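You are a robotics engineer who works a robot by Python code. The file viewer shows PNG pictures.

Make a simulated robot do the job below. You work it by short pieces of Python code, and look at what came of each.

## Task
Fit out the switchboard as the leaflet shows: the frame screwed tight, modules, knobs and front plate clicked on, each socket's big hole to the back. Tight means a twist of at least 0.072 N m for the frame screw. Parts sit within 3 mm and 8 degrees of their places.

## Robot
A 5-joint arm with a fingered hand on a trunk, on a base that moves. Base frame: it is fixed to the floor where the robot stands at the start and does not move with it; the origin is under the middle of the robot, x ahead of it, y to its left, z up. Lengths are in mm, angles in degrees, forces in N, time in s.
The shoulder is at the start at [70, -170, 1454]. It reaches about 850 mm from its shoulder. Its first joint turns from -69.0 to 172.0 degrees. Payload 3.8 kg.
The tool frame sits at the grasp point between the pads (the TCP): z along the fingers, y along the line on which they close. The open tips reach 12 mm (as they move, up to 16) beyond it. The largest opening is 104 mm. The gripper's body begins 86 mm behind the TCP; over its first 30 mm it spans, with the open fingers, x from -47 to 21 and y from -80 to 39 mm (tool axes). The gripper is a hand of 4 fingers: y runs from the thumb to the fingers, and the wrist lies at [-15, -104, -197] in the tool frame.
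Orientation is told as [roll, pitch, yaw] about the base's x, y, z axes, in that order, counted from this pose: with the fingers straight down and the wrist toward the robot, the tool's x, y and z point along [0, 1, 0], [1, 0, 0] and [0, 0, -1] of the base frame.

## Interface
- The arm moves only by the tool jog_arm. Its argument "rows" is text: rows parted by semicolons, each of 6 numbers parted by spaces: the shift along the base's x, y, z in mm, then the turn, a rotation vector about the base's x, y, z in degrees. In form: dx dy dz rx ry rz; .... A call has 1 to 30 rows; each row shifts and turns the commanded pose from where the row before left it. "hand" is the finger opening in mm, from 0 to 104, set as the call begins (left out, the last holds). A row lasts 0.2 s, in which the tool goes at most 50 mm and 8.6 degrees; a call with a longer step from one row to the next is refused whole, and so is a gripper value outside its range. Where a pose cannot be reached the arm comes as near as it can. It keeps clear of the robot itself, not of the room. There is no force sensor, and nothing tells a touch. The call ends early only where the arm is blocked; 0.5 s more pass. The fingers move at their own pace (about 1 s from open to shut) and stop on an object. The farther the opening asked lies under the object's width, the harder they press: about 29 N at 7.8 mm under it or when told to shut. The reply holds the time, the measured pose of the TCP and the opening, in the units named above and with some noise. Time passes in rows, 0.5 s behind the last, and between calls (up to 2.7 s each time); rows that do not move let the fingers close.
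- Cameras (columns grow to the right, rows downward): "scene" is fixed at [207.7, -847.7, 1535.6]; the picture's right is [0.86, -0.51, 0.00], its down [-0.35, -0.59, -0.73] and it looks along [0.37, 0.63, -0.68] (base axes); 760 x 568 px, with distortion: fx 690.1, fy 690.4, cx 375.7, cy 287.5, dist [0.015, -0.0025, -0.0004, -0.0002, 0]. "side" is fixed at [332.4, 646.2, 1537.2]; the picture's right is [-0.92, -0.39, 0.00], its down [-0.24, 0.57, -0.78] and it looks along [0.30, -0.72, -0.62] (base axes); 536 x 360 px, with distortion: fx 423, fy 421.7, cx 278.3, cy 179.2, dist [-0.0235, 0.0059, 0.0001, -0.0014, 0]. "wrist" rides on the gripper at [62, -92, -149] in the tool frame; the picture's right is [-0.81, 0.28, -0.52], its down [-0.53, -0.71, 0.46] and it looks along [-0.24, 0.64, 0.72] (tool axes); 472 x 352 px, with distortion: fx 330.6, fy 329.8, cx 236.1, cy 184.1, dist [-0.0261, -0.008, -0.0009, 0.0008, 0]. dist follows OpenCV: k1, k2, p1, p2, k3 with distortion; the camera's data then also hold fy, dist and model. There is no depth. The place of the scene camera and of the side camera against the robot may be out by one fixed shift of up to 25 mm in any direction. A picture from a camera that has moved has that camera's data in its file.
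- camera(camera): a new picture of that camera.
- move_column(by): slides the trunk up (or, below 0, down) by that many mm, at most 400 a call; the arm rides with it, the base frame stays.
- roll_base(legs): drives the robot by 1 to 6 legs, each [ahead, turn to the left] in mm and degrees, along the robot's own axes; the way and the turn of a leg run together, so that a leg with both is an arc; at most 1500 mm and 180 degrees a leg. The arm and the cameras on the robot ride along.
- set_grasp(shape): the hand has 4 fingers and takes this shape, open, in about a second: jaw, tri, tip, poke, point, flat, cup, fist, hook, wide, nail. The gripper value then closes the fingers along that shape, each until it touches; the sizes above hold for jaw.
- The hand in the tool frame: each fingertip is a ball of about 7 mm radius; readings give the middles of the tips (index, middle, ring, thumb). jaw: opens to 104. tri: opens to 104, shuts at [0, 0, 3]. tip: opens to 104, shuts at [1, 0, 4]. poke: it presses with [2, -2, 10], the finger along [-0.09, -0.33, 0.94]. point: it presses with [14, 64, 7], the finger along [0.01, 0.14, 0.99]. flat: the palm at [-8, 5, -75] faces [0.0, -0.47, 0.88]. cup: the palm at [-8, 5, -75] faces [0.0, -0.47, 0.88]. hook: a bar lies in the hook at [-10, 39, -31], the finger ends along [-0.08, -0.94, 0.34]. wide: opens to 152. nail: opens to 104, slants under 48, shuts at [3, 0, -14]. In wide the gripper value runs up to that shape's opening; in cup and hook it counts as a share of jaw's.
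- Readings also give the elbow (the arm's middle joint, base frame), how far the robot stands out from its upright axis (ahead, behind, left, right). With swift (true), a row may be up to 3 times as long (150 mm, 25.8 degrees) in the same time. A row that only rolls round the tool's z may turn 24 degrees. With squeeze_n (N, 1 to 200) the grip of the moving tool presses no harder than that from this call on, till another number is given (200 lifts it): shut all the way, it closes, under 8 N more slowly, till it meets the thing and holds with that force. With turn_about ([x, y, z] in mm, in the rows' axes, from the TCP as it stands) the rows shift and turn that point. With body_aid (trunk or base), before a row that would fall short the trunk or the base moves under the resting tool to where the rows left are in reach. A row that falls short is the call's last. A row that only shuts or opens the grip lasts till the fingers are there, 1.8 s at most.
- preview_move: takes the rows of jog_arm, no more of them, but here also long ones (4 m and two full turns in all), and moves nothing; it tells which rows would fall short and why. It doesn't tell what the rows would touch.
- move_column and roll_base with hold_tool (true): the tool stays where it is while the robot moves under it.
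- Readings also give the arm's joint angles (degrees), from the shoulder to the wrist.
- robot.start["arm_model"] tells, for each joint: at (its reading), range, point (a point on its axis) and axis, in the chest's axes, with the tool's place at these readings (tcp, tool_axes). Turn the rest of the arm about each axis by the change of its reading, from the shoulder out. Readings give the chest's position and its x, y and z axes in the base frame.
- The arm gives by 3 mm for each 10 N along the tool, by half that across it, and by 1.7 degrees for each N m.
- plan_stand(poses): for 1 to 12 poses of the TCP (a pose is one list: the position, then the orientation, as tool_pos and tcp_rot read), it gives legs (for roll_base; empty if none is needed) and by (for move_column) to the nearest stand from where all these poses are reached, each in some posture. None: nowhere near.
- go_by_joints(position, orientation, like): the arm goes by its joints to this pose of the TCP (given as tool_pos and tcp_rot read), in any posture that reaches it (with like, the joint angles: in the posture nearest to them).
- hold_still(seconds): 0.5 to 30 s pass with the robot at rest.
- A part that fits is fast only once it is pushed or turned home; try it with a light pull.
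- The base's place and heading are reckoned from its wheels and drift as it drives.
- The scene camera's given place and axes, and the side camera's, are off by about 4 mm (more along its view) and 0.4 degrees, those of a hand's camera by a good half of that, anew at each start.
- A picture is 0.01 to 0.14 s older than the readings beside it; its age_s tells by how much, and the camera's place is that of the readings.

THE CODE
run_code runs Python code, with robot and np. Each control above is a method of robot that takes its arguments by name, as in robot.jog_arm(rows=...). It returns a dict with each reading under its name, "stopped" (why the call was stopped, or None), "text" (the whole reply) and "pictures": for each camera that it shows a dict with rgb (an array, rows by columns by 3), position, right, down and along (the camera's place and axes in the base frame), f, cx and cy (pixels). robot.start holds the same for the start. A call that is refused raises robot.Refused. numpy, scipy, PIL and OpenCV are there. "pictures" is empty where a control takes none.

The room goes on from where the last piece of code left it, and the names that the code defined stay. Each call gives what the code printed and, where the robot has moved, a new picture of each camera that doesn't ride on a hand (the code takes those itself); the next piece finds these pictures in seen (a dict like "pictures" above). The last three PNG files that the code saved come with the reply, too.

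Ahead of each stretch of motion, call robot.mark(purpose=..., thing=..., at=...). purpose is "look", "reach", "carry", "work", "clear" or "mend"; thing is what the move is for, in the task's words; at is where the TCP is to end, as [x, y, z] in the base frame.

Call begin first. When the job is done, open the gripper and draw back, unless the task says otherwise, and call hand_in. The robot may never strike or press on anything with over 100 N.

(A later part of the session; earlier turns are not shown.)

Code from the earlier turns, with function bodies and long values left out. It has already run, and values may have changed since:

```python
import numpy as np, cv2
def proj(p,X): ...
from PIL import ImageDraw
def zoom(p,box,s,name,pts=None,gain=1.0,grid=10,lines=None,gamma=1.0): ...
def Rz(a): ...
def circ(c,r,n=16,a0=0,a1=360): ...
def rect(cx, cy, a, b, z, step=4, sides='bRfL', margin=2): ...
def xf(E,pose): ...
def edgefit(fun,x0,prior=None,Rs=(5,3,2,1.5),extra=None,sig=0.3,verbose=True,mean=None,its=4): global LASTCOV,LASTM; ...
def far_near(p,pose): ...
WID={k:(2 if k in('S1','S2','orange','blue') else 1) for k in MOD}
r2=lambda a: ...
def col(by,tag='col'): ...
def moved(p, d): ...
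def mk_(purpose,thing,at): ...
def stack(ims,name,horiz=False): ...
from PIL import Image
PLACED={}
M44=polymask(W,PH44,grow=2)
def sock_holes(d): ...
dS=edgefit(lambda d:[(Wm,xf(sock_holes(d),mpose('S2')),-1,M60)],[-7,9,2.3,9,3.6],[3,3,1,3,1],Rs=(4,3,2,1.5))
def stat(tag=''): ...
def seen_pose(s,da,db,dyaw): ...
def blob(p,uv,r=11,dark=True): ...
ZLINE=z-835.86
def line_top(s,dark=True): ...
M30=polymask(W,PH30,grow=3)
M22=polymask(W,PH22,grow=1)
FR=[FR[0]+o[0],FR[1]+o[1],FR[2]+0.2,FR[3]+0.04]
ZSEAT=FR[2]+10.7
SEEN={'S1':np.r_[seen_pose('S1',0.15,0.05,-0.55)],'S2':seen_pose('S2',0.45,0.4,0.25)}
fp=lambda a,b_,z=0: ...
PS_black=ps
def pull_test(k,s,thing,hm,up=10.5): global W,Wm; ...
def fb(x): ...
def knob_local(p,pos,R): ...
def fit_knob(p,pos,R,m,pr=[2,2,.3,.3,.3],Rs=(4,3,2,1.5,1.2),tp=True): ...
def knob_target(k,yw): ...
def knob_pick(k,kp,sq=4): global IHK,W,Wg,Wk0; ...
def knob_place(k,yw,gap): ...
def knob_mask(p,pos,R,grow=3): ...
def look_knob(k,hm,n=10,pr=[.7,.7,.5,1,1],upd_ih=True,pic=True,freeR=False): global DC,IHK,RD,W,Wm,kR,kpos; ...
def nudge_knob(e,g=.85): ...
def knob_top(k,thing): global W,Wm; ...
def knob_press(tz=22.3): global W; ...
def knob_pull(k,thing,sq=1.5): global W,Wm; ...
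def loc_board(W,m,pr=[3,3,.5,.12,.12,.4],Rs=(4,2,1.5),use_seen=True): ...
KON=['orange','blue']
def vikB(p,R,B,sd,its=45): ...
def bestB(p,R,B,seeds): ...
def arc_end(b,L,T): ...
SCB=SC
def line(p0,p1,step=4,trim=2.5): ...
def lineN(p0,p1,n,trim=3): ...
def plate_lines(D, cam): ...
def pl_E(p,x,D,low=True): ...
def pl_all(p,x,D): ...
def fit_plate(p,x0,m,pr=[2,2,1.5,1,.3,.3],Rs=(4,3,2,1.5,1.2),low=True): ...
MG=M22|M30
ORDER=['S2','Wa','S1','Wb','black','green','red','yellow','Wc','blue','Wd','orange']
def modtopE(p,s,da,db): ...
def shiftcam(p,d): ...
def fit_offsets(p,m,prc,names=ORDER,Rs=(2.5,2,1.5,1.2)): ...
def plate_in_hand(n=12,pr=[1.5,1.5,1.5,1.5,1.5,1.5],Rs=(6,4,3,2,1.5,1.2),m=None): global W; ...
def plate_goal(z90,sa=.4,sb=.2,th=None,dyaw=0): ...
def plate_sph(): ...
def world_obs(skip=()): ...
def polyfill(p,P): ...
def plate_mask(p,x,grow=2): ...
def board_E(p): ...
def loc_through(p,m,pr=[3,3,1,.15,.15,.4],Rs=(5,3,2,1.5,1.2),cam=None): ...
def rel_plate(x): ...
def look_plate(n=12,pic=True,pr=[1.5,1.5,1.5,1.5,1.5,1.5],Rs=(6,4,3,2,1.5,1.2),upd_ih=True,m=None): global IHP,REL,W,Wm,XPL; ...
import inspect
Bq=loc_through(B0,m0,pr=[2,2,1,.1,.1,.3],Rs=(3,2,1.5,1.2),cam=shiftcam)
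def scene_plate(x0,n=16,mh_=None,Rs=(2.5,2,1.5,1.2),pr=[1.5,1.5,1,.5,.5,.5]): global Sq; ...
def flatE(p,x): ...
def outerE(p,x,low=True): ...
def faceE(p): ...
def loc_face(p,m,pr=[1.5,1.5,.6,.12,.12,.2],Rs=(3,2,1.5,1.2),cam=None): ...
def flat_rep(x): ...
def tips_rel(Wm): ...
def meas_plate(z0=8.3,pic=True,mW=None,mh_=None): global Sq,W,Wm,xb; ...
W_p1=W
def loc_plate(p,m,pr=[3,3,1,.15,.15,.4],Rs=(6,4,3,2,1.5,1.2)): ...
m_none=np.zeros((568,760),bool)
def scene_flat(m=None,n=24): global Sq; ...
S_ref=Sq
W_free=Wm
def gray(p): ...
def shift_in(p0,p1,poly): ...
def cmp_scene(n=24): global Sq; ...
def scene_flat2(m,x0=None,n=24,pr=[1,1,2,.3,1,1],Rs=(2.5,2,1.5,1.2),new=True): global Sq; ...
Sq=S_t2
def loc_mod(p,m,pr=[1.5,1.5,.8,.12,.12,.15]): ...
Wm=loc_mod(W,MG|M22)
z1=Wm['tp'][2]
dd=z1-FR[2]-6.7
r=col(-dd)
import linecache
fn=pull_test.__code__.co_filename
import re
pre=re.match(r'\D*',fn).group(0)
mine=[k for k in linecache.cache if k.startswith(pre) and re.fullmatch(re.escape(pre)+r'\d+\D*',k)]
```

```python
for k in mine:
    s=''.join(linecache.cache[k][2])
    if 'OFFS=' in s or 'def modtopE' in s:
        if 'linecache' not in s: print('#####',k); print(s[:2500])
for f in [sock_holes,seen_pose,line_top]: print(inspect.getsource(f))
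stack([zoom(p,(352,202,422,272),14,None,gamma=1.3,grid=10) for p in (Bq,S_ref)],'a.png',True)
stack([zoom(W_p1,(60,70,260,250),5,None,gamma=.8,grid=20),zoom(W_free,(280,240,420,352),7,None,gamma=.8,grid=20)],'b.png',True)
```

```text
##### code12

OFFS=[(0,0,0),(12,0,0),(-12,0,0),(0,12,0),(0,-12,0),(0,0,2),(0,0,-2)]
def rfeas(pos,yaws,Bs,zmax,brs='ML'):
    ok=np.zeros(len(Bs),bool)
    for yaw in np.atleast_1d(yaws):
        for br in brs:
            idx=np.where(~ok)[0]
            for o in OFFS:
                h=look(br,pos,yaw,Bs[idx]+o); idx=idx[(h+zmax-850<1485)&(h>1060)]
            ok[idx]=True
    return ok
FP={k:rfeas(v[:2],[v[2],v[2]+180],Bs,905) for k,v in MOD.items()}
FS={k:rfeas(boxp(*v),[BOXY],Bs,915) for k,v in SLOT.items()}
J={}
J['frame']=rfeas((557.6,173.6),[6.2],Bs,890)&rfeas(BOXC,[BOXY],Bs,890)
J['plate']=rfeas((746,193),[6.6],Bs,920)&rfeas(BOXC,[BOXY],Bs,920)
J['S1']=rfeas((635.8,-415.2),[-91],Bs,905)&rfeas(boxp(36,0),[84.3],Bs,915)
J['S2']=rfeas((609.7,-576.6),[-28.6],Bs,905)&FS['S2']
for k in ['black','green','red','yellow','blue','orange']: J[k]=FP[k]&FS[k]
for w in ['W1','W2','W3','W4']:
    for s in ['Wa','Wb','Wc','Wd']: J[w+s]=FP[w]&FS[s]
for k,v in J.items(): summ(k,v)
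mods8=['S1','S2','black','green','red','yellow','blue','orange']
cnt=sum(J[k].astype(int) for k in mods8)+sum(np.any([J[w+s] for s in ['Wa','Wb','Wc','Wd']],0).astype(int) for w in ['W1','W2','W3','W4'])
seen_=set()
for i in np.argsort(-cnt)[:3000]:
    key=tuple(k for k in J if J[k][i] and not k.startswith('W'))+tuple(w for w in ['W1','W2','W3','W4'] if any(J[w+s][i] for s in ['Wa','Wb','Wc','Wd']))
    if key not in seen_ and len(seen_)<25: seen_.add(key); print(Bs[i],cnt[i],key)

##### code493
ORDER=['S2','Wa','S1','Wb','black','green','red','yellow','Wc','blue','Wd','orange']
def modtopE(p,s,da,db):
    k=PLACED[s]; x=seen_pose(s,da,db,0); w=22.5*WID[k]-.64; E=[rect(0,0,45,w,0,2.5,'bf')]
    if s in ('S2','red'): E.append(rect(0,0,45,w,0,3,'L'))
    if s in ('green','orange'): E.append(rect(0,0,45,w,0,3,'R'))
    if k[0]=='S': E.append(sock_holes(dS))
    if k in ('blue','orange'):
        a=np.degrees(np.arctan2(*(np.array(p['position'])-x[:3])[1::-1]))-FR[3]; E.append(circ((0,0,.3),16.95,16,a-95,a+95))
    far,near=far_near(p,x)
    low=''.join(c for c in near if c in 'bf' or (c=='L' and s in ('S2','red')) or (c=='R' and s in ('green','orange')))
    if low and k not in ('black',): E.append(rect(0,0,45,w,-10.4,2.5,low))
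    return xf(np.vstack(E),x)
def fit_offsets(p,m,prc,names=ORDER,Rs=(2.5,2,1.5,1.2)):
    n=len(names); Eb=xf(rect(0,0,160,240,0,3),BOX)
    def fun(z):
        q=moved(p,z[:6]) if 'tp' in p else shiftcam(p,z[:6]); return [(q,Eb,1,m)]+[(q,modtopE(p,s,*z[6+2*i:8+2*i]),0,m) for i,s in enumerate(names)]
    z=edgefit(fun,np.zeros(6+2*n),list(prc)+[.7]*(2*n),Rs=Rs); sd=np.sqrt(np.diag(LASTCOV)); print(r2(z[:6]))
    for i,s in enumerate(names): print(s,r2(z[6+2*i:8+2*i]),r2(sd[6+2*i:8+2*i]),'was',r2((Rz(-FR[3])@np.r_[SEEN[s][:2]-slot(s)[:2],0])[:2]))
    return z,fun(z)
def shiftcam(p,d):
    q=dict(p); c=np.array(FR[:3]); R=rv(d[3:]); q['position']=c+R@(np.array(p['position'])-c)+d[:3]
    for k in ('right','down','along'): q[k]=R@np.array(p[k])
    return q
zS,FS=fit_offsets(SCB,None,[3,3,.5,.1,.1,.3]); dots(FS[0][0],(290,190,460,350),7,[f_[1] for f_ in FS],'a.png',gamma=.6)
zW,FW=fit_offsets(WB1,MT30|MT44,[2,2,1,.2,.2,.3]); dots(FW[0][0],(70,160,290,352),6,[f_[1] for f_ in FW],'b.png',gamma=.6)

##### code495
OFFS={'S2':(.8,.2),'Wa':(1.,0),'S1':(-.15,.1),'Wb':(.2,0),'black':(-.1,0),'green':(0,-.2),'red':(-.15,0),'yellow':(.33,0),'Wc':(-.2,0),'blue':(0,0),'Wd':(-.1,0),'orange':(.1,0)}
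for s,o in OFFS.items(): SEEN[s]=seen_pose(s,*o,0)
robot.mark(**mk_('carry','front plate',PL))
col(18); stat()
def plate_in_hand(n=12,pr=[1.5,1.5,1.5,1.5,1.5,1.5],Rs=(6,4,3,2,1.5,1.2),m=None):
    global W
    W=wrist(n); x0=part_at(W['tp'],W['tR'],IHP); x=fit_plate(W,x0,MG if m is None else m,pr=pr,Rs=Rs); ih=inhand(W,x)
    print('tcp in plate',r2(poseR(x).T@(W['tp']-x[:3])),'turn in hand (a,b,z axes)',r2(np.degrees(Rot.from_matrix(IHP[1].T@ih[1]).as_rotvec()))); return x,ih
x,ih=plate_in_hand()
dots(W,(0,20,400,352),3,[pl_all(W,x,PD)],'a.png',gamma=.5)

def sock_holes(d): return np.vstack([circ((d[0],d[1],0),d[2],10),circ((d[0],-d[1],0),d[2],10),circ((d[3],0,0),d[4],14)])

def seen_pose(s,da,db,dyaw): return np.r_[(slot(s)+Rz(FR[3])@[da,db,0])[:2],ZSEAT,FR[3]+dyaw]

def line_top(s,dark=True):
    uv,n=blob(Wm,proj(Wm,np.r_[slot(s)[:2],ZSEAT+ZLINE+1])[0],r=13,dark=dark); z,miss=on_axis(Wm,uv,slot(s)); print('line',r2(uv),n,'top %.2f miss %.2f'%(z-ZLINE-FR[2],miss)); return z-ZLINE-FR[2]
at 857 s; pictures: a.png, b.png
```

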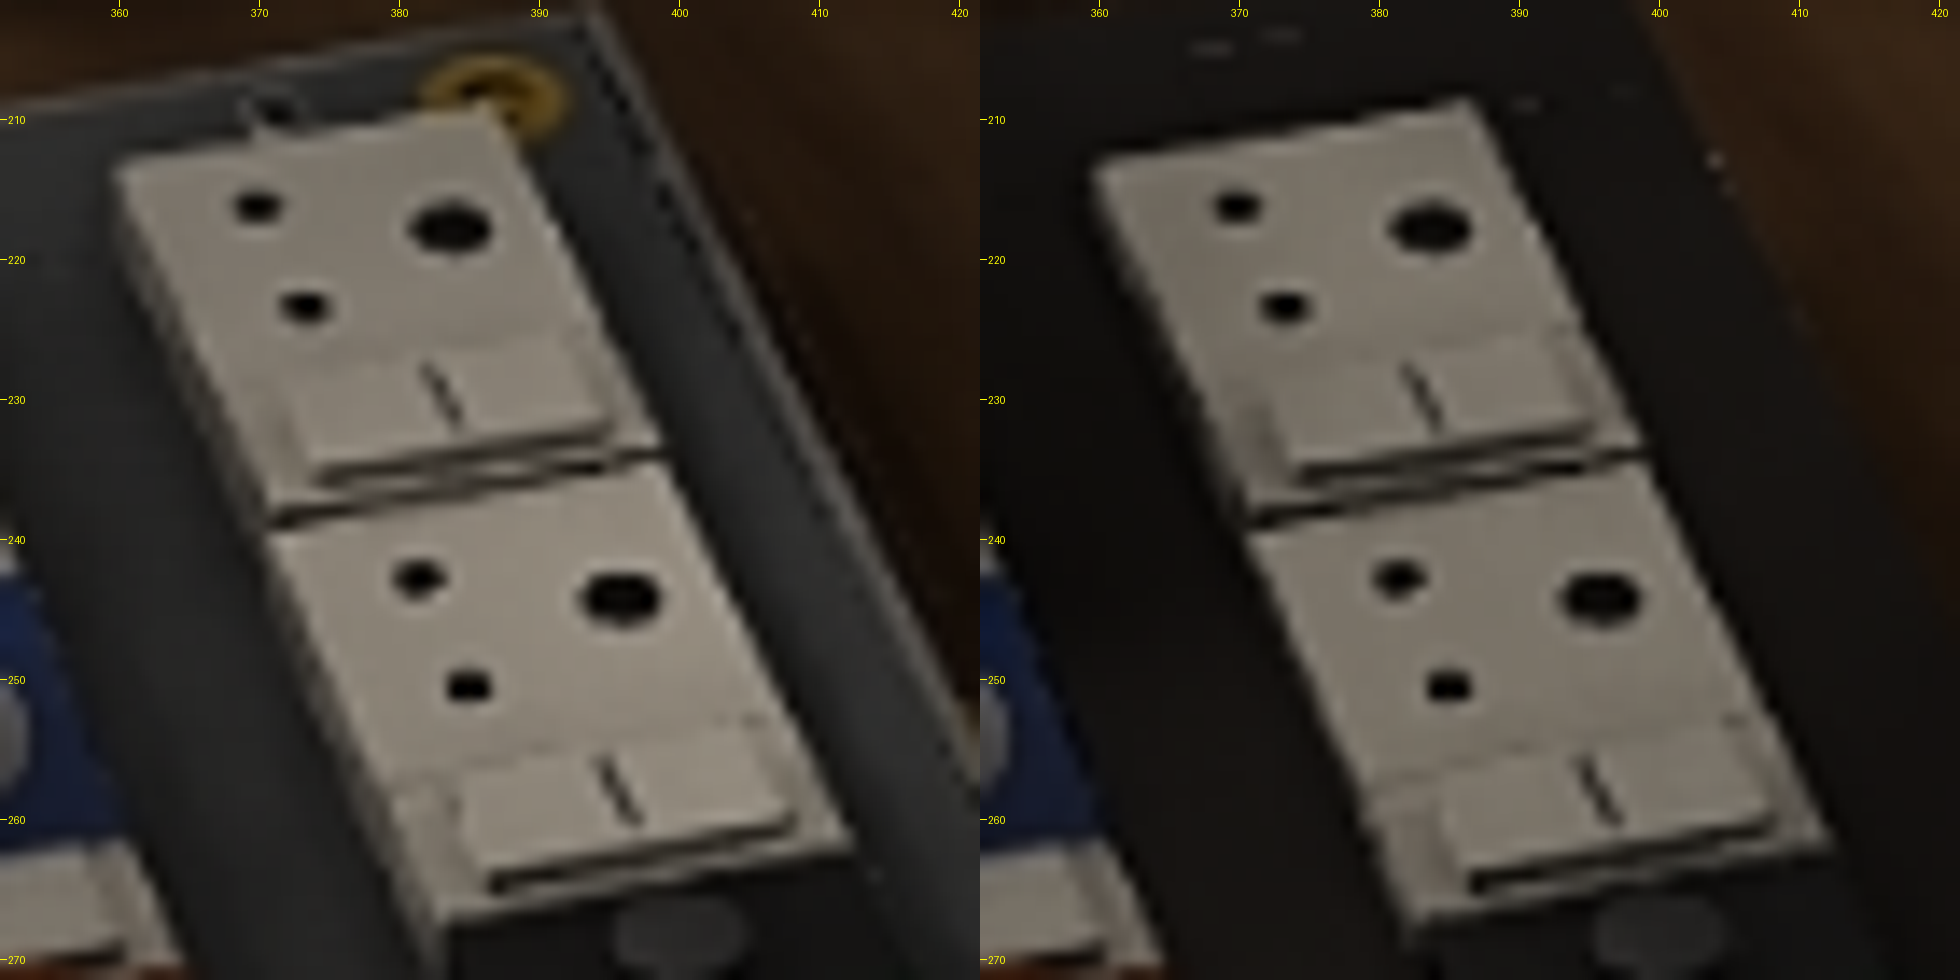

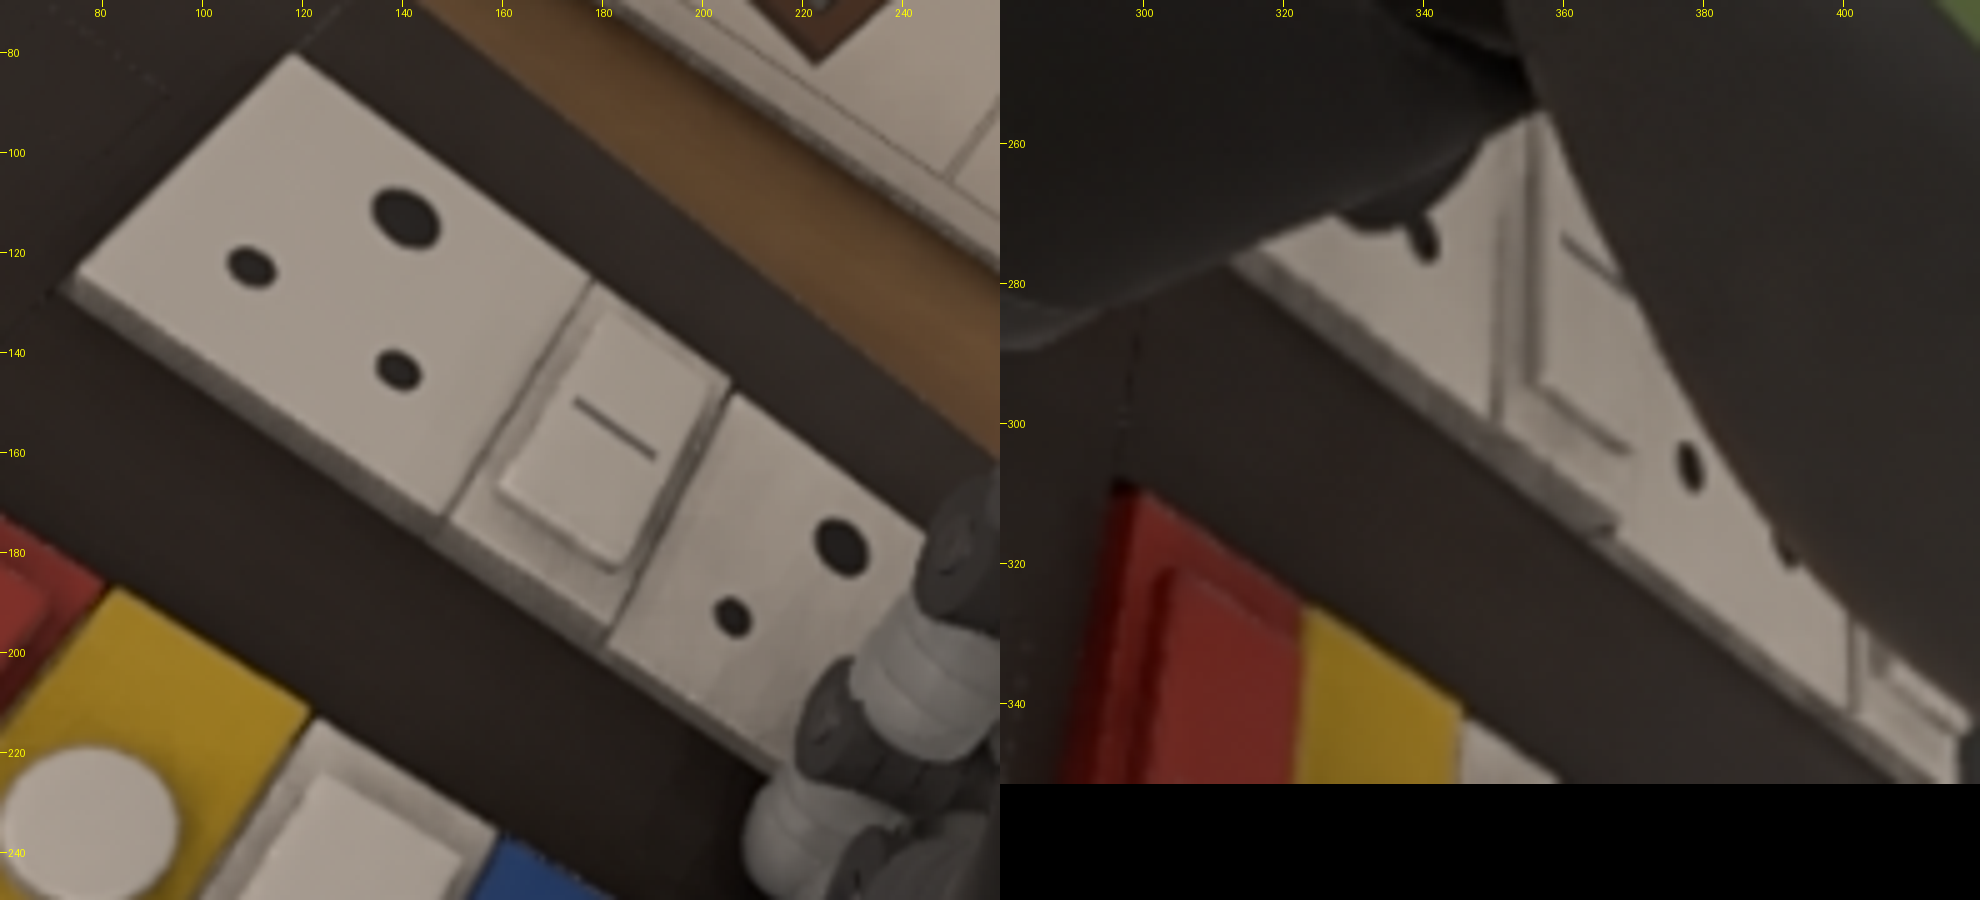

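```python
def modE3(p,s,d,plate=True):
    k=PLACED[s]; x=seen_pose(s,d[0],d[1],0); x[2]+=d[2]; w=22.5*WID[k]-.64
    far,near=far_near(p,x)
    e='bf' if not plate else ''.join(c for c in far if c in 'bf')+('f' if 'tp' in p and k not in ('black',) and s in ('S2','Wa','S1','Wb') else '')
    E=[rect(0,0,45,w,0,2.5,e)] if e else []
    if k[0]=='S': E.append(sock_holes(dS))
    if s in ('S2','red') and 'L' in far: E.append(rect(0,0,45,w,0,3,'L'))
    if k in ('blue','orange'):
        a=np.degrees(np.arctan2(*(np.array(p['position'])-x[:3])[1::-1]))-FR[3]; E.append(circ((0,0,.3),16.95,16,a-95,a+95))
    return xf(np.vstack(E),x)
NM=[s for s in ORDER if s!='black']
def fit3(views,Rs=(2.5,2,1.5,1.2),z0=None,names=NM):
    nv=len(views); n=len(names)
    def fun(z):
        L=[]
        for j,(p,m,pl) in enumerate(views):
            q=moved(p,z[6*j:6*j+6]) if 'tp' in p else shiftcam(p,z[6*j:6*j+6])
            L+=[(q,modE3(p,s,z[6*nv+3*i:6*nv+3*i+3],pl),0,m) for i,s in enumerate(names)]
        return L
    z=np.zeros(6*nv+3*n); pr=[1,1,.6,.1,.1,.2]*nv+[.25,.25,1.0]*n
    z=edgefit(fun,z if z0 is None else z0,pr,Rs=Rs,mean=np.zeros(len(z))); sd=np.sqrt(np.diag(LASTCOV))
    for j in range(nv): print('cam',r2(z[6*j:6*j+6]))
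    for i,s in enumerate(names): print(s,r2(z[6*nv+3*i:6*nv+3*i+3]),r2(sd[6*nv+3*i:6*nv+3*i+3]))
    return z,fun(z)
def kmask(p,m):
    for k_ in KON: m=m|knob_mask(p,np.r_[SEEN[k_][:2],ZSEAT],np.eye(3),grow=2)
    return m
mWW=M30|MG|M44|M22
Wp1m=loc_face(W_p1,mWW)
z3,F3_=fit3([(Bq,kmask(Bq,m_none),False),(Wp1m,kmask(Wp1m,mWW),True)])
```

```text
fit [(167, 151)]
loc [0.3, 0.46, -0.18, -0.01, -0.13, 0.01] sd [0.05, 0.04, 0.09, 0.07, 0.05, 0.03]
fit (550, 505)
cam [-0.2, -0.56, 0.24, -0.02, -0.1, -0.02]
cam [-0.18, 0.03, 0.01, -0.02, -0.08, 0.03]
S2 [0.67, 0.14, 0.27] [0.14, 0.14, 0.32]
Wa [0.24, -0.0, 0.56] [0.2, 0.25, 0.36]
S1 [-0.16, 0.11, 0.01] [0.12, 0.14, 0.31]
Wb [0.02, 0.0, -0.05] [0.21, 0.25, 0.65]
green [-0.07, 0.0, -0.63] [0.21, 0.25, 0.67]
red [-0.49, -0.07, 0.37] [0.15, 0.15, 0.36]
yellow [0.19, 0.0, -0.31] [0.19, 0.25, 0.45]
Wc [-0.13, 0.0, -0.61] [0.18, 0.25, 0.44]
blue [-0.1, -0.05, 0.18] [0.12, 0.15, 0.33]
Wd [-0.11, 0.0, -0.31] [0.2, 0.25, 0.76]
orange [-0.04, -0.09, -0.17] [0.15, 0.17, 0.36]
at 857 s; pictures: none, as the robot has not moved
```

```python
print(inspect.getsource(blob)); print(dS,ZLINE)
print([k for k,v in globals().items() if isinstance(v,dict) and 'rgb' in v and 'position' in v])
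def cent(p,uv,r):
    g=(np.asarray(p['rgb'],np.float32).mean(2)/255)**2.2
    uv=np.array(uv,float)
    for it in range(3):
        x0,y0=np.round(uv).astype(int); R=int(np.ceil(max(r)))+1
        Y,X=np.mgrid[y0-R:y0+R+1,x0-R:x0+R+1]; sub=g[Y,X]; d=np.hypot((X-uv[0])/r[0],(Y-uv[1])/r[1])
        ring=(d>0.8)&(d<=1.05); A=np.c_[np.ones(ring.sum()),X[ring]-x0,Y[ring]-y0]; c=np.linalg.lstsq(A,sub[ring],rcond=None)[0]; bg=c[0]+c[1]*(X-x0)+c[2]*(Y-y0)
        w=np.clip(1-sub/bg-0.06,0,None)*(d<0.95); uv=np.array([(w*X).sum(),(w*Y).sum()])/w.sum()
    return uv
def on_plane(p,uv,z,P0):
    P=np.array(P0,float); P[2]=z
    for it in range(5):
        u=proj(p,P[None])[0]; J=np.array([(proj(p,(P+d)[None])[0]-u) for d in ([1,0,0],[0,1,0])]).T; P[:2]+=np.linalg.solve(J,uv-u)
    return P
def feats():
    o={}
    for s in ('S2','S1'):
        x=seen_pose(s,0,0,0)
        for n,(a,b,r) in dict(l=(dS[0],dS[1],dS[2]),r=(dS[0],-dS[1],dS[2]),big=(dS[3],0,dS[4])).items(): o[s+n]=(x[:3]+Rz(FR[3])@[a,b,0],(r,r))
    for s in ('Wa','Wb','Wc','Wd'): o[s]=(seen_pose(s,0,0,0)[:3]+[0,0,ZLINE],(.6,5.5))
    return o
def app(p,m=None,pad=2.2):
    o={}
    for n,(P,(ra,rb)) in feats().items():
        uv=proj(p,P[None])[0]; t=np.linspace(0,6.28,24); C=proj(p,P+np.c_[ra*np.cos(t),rb*np.sin(t),0*t]@Rz(FR[3]).T); r=np.abs(C-uv).max(0)+pad
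        H_,W_=p['rgb'].shape[:2]
        if not(r.max()+3<uv[0]<W_-r.max()-3 and r.max()+3<uv[1]<H_-r.max()-3): continue
        if m is not None and m[np.round(C[:,1]).astype(int),np.round(C[:,0]).astype(int)].any(): continue
        c=cent(p,uv,r); Q=on_plane(p,c,P[2],P); v=Rz(FR[3]).T@(P-np.array(p['position'])); o[n]=((Rz(FR[3]).T@(Q-P))[:2],v[:2]/-v[2],c)
    return o
for nm_,p,m in (('scene bare',Bq,None),('scene plate',S_ref,None),('wrist',Wp1m,MG)):
    o=app(p,m); print(nm_); 
    for n,v in o.items(): print('  ',n,r2(v[0]),'per mm up',r2(v[1]))
```

```text
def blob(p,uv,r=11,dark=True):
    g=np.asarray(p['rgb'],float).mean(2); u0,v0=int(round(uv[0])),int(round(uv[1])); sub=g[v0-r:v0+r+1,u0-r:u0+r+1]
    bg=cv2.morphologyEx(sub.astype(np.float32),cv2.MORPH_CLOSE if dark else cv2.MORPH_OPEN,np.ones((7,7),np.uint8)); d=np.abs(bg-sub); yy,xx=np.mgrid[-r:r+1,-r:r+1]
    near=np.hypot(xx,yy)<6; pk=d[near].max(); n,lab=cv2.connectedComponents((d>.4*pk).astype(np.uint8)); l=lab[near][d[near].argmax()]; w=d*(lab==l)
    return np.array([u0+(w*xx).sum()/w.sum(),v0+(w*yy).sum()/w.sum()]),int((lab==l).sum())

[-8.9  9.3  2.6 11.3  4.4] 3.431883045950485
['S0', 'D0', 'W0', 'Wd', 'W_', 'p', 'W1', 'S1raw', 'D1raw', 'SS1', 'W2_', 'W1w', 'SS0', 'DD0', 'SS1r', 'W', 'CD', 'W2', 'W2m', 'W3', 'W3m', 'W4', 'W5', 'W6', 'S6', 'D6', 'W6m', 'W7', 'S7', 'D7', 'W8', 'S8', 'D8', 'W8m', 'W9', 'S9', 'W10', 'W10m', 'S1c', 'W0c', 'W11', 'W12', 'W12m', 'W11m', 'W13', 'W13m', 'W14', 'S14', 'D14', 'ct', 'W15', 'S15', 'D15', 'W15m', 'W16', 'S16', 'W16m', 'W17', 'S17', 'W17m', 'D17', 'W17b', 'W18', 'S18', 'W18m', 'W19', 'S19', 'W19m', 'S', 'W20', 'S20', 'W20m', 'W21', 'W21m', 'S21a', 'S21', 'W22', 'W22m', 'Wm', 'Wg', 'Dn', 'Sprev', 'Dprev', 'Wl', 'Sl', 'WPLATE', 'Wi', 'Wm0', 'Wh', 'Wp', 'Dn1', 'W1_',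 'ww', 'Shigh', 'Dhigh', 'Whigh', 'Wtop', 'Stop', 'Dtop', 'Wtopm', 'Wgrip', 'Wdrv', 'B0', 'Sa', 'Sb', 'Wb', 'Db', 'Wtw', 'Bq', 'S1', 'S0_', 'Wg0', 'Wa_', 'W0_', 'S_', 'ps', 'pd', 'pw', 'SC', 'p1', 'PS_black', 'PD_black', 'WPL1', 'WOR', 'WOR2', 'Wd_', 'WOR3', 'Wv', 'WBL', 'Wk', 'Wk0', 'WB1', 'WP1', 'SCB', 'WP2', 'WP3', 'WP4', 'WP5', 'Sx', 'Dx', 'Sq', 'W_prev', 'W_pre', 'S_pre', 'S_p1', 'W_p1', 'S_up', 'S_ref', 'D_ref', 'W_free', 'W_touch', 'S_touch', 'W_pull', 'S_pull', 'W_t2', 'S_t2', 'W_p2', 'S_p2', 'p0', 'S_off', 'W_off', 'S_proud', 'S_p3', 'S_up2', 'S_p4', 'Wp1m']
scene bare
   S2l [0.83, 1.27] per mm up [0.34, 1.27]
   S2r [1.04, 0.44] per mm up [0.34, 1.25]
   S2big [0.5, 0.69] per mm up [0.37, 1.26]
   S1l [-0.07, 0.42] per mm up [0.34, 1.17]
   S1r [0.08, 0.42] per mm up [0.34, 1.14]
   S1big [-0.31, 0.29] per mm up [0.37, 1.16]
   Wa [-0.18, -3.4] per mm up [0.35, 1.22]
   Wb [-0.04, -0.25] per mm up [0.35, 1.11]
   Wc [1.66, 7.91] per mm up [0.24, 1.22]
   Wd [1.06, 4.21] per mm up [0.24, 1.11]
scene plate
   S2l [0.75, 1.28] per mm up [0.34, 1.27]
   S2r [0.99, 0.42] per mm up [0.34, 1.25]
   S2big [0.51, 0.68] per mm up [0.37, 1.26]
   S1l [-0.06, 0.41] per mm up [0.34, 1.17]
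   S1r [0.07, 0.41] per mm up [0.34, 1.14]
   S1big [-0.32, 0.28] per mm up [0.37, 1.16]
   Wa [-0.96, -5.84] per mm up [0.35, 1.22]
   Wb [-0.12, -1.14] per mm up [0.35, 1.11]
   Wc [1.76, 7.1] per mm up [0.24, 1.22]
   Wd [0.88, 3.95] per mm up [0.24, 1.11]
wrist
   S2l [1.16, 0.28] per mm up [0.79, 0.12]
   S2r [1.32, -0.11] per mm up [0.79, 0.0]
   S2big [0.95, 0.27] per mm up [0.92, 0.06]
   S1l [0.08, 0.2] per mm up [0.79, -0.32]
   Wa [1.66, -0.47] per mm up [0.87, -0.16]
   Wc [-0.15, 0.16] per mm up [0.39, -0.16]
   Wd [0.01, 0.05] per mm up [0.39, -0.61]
at 857 s; pictures: none, as the robot has not moved
```

```python
pics={k:v for k,v in globals().items() if isinstance(v,dict) and 'rgb' in v and 'position' in v}
L_=[(v['st']['clock'],k,v['st']['tool_pos'],v['st']['tcp_rot']) for k,v in pics.items() if 'st' in v and v['st']['clock']>315]
for l in sorted(L_): print(l)
sc=[k for k,v in pics.items() if v['rgb'].shape[0]==568]; print(sc)
ims=[]
for k in ['SC','ps','S_','Sa','Sb','S1','S0_','PS_black','S','Sl','Sprev','SCB']:
    if k in pics and pics[k]['rgb'].shape[0]==568:
        im=zoom(pics[k],(345,200,425,285),6,None,gamma=1.0,grid=0); ImageDraw.Draw(im).text((5,5),k,fill=(255,255,0)); ims.append(im)
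im=Image.new('RGB',(480*4,510*3))
for i,m_ in enumerate(ims): im.paste(m_,(480*(i%4),510*(i//4)))
im.save('a.png')
```

```text
(373.9, 'Wd', [616.8, -218.1, 889.9], [-0.1, -0.1, 75.0])
(402.9, 'pw', [622.7, -194.2, 864.3], [1.8, -0.5, -14.9])
(479.3, 'WPL1', [612.5, -214.4, 914.9], [26.4, 4.0, 62.7])
(498.9, 'W0_', [573.7, -246.6, 881.8], [-0.2, 0.2, -2.4])
(550.3, 'WOR', [486.8, -415.9, 862.8], [-6.0, 0.2, -18.8])
(652.7, 'WOR2', [525.8, -367.7, 864.3], [0.1, 0.1, 83.4])
(652.7, 'Wk', [525.8, -367.7, 864.3], [0.1, 0.1, 83.4])
(654.8, 'WOR3', [524.3, -368.0, 834.2], [0.2, 0.2, 83.6])
(654.8, 'Wv', [524.3, -368.0, 834.2], [0.2, 0.2, 83.6])
(685.6, 'W2_', [474.8, -470.8, 862.2], [0.0, 0.2, -39.3])
(685.6, 'WBL', [474.8, -470.8, 862.2], [0.0, 0.2, -39.3])
(685.6, 'Wd_', [474.8, -470.8, 862.2], [0.0, 0.2, -39.3])
(696.4, 'W_', [563.6, -142.5, 1131.5], [-0.4, -0.4, 165.6])
(777.6, 'Wk0', [507.6, -528.7, 820.3], [0.1, 0.2, 68.3])
(779.3, 'Wg', [508.0, -526.6, 821.2], [0.2, -0.2, 68.3])
(799.5, 'Wp', [564.4, -141.3, 881.0], [-0.2, -0.3, 80.5])
(803.2, 'WB1', [563.9, -140.4, 985.9], [-0.2, -0.4, 80.5])
(806.3, 'WP1', [563.5, 154.0, 986.4], [-0.2, -0.4, 94.3])
(821.9, 'WP2', [743.7, 182.1, 880.0], [-0.1, 0.2, 6.3])
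(823.8, 'WP3', [744.4, 180.4, 831.6], [0.1, -0.2, 6.5])
(825.8, 'WP4', [745.6, 181.1, 830.4], [0.1, -0.1, 6.5])
(833.2, 'WP5', [593.4, -165.0, 939.7], [-5.4, -0.1, -13.9])
(836.4, 'W_prev', [595.0, -165.2, 878.6], [-4.8, 0.3, -14.0])
(840.4, 'W_pre', [594.5, -164.6, 879.1], [-5.0, 0.4, -13.9])
(841.3, 'W_p1', [594.0, -165.3, 874.0], [-4.4, -0.2, -14.1])
(841.3, 'Wp1m', [594.0, -165.3, 874.0], [-4.4, -0.2, -14.1])
(841.3, 'p', [594.0, -165.3, 874.0], [-4.4, -0.2, -14.1])
(842.9, 'W0', [594.1, -165.3, 881.9], [-4.9, 0.3, -13.8])
(847.0, 'W_free', [633.4, -11.9, 857.8], [-9.1, 0.4, -14.4])
(848.7, 'W_touch', [632.5, -17.2, 856.0], [-9.1, 0.1, -14.4])
(849.3, 'W_pull', [632.6, -18.7, 858.2], [-9.1, -0.1, -14.5])
(849.7, 'W_t2', [632.4, -19.1, 858.5], [-9.4, -0.1, -14.4])
(849.7, 'p0', [632.4, -19.1, 858.5], [-9.4, -0.1, -14.4])
(850.5, 'W_p2', [631.8, -17.5, 861.7], [-9.5, -0.2, -14.4])
(850.5, 'p1', [631.8, -17.5, 861.7], [-9.5, -0.2, -14.4])
(851.1, 'W_off', [631.6, -16.7, 862.2], [-9.1, -0.2, -14.4])
(856.9, 'W', [600.2, -154.9, 873.6], [-4.4, -1.4, -14.6])
(856.9, 'Wm', [600.2, -154.9, 873.6], [-4.4, -1.4, -14.6])
['S0', 'S1raw', 'SS1', 'SS0', 'SS1r', 'S6', 'S7', 'S8', 'S9', 'S1c', 'S14', 'S15', 'S16', 'S17', 'S18', 'S19', 'S', 'S20', 'S21a', 'S21', 'Sprev', 'Sl', 'Shigh', 'Stop', 'B0', 'Sa', 'Sb', 'Bq', 'S1', 'S0_', 'ps', 'SC', 'PS_black', 'SCB', 'Sx', 'Sq', 'S_pre', 'S_p1', 'S_up', 'S_ref', 'S_touch', 'S_pull', 'S_t2', 'S_p2', 'S_off', 'S_proud', 'S_p3', 'S_up2', 'S_p4']
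at 857 s; pictures: a.png
```

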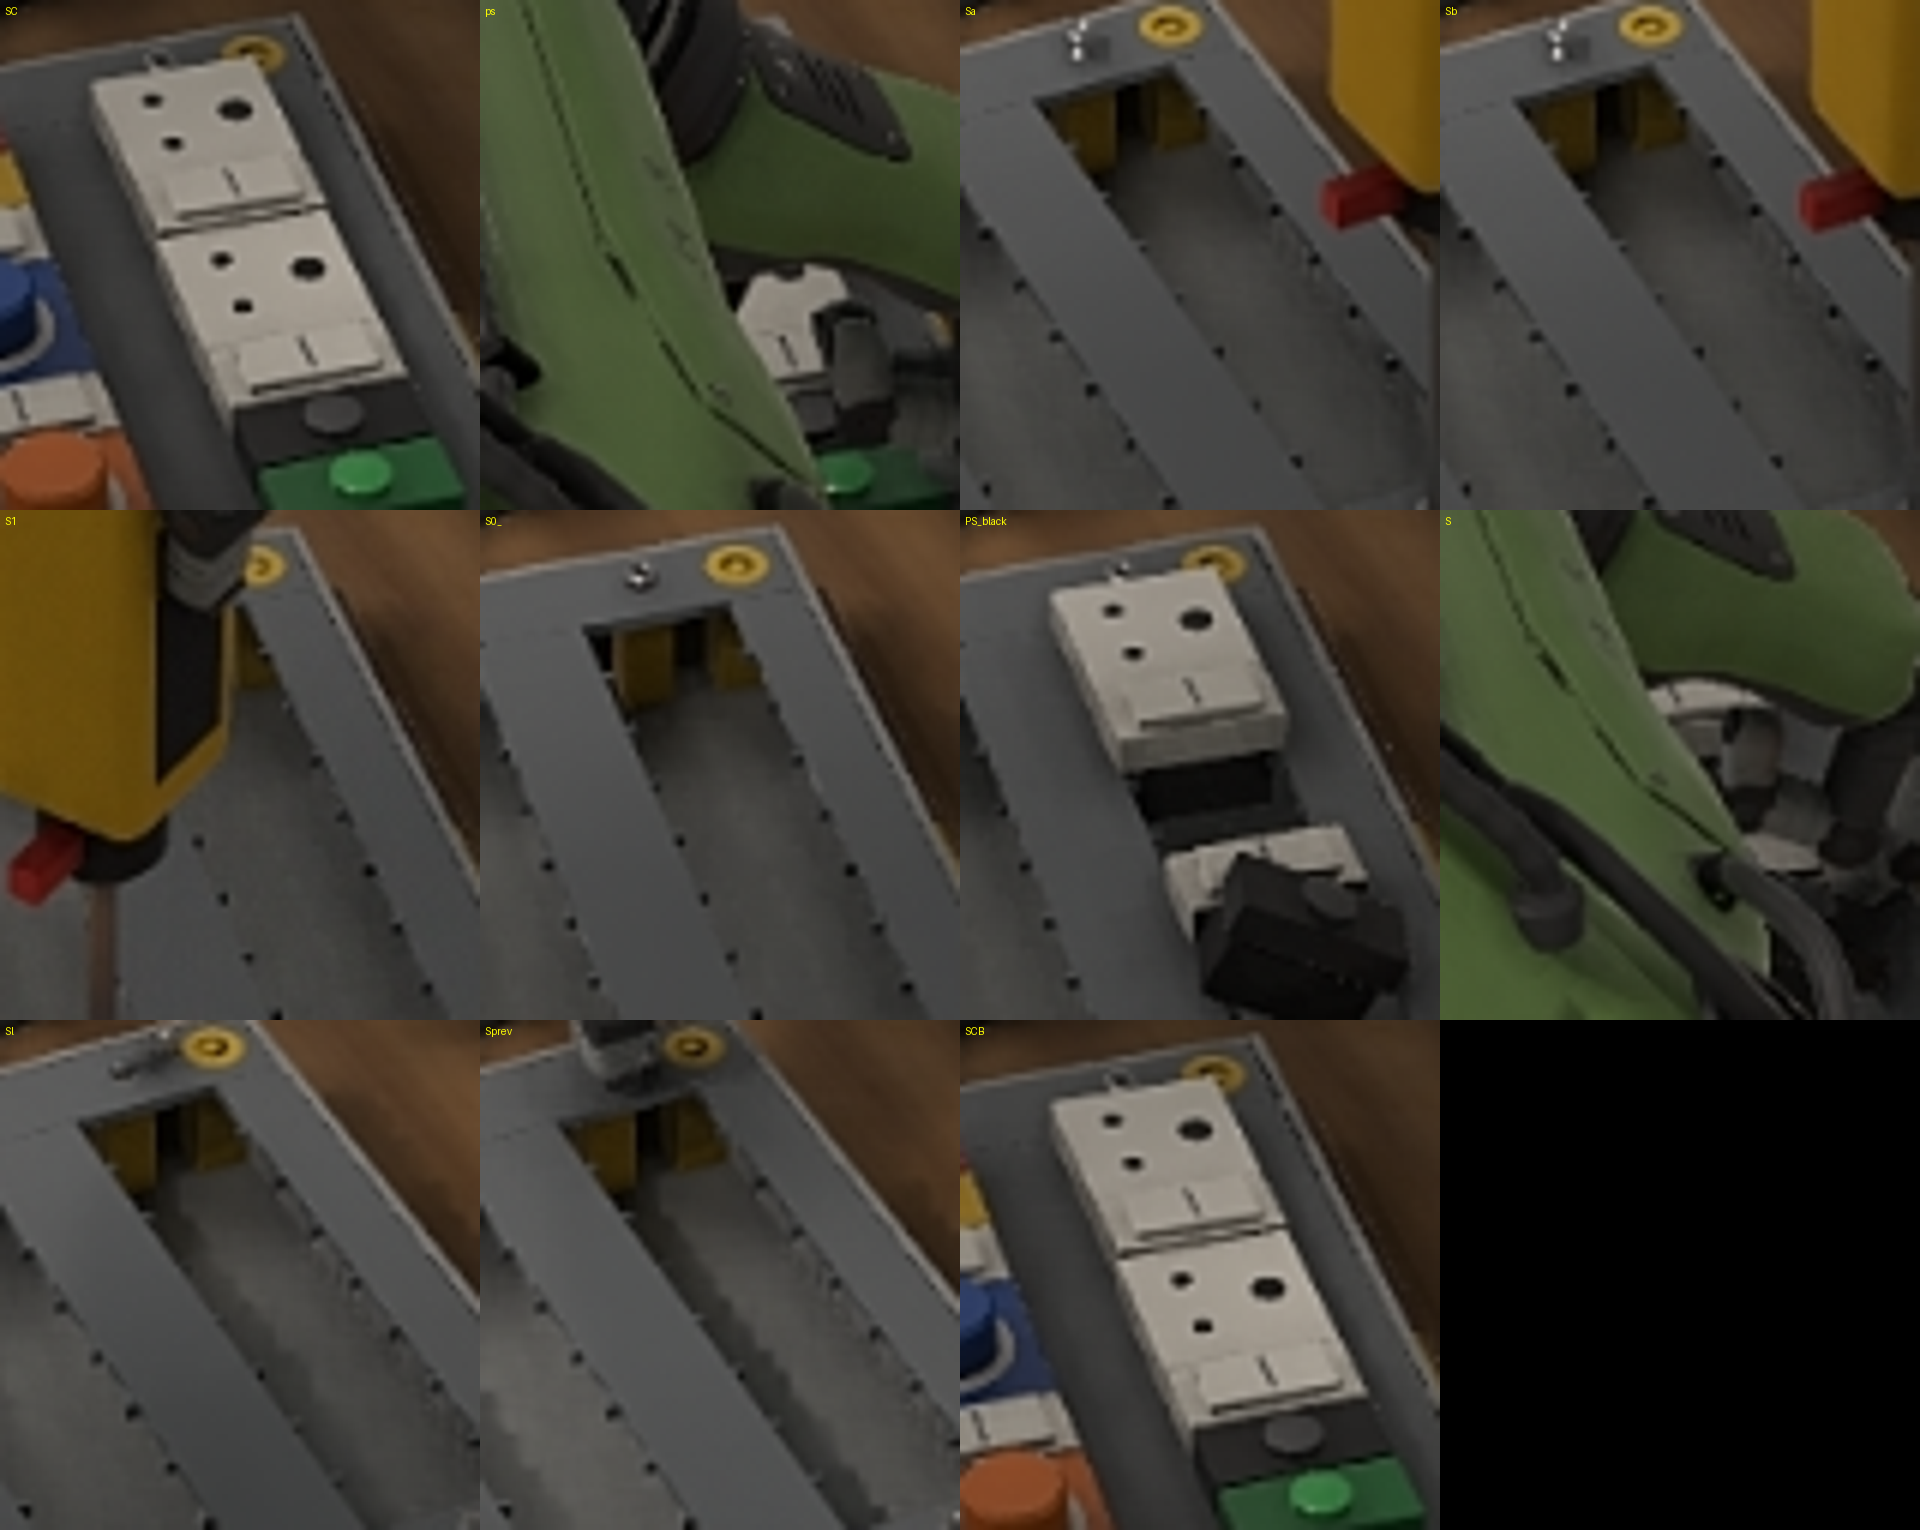

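```python
R3={'S2 holes':[(366,212),(388,211),(391,226),(370,228)],'Wa marker':[(379,226),(387,225),(390,233),(381,234)],'Wa rocker edge':[(372,233),(396,229),(397,234),(373,237.3)],'ring':[(381,203),(395,202),(396,209),(389,208)],'box corner':[(388,197),(400,197),(400,206),(388,204)],'box near':[(432,290),(448,290),(448,322),(432,322)],'screw':[(355,302),(366,302),(366,310),(355,310)],'leaflet':[(470,190),(520,190),(520,240),(470,240)]}
for k in ('PS_black','SC'):
    print(k,'-> SCB',{n:r2(shift_in(pics[k],SCB,v)) for n,v in R3.items()})
print('SCB -> S_ref',{n:r2(shift_in(SCB,S_ref,v)) for n,v in R3.items() if n.startswith(('S2','Wa','leaf'))})
ims=[]
for k in ('Wd','pw','WPL1','W0_','W_','WB1','Wp','WP5'):
    p_=pics[k]; c=proj(p_,np.array([fp(36,40,10.7)]))[0]; d=np.linalg.norm(np.array(p_['position'])-fp(36,40,10.7)); hw=330*62/d; print(k,r2(c),r2(d),r2(Rz(FR[3]).T@(np.array(p_['position'])-FR[:3])))
    im=zoom(p_,(c[0]-hw,c[1]-hw,c[0]+hw,c[1]+hw),245/hw,None,gamma=.8,grid=0).resize((490,490)); ImageDraw.Draw(im).text((5,5),k,fill=(255,255,0)); ims.append(im)
im=Image.new('RGB',(490*4,490*2))
for i,m_ in enumerate(ims): im.paste(m_,(490*(i%4),490*(i//4)))
im.save('a.png')
zoom(PS_black,(355,205,415,265),20,'b.png',gamma=.8)
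```

```text
PS_black -> SCB {'S2 holes': [-0.11, 0.02], 'Wa marker': [-0.09, 0.24], 'Wa rocker edge': [-0.24, 0.04], 'ring': [0.26, 0.57], 'box corner': [0.08, 0.27], 'box near': [-0.16, 0.09], 'screw': [-0.01, 0.47], 'leaflet': [1.95, -0.34]}
SC -> SCB {'S2 holes': [0.0, -0.0], 'Wa marker': [-0.0, 0.0], 'Wa rocker edge': [0.0, -0.0], 'ring': [-0.0, -0.0], 'box corner': [0.0, 0.0], 'box near': [-0.0, -0.0], 'screw': [-0.0, 0.0], 'leaflet': [-0.0, 0.0]}
SCB -> S_ref {'S2 holes': [-0.05, 0.03], 'Wa marker': [-0.06, -0.12], 'Wa rocker edge': [-0.05, 0.0], 'leaflet': [0.17, 0.14]}
Wd [251.78, 155.19] 267.69 [-29.15, -151.12, 186.45]
pw [117.56, 174.53] 180.11 [-61.47, 24.99, 161.41]
WPL1 [244.59, 169.59] 283.21 [21.55, -139.28, 229.47]
W0_ [83.46, 72.67] 239.77 [-103.59, -57.16, 179.71]
W_ [112.38, 402.57] 428.57 [57.74, -61.88, 426.42]
WB1 [240.76, 297.4] 327.01 [-88.31, -98.8, 279.43]
Wp [319.63, 264.94] 249.91 [-89.79, -98.69, 176.23]
WP5 [130.86, 195.0] 254.67 [-93.62, 59.85, 229.02]
at 857 s; pictures: a.png, b.png
```

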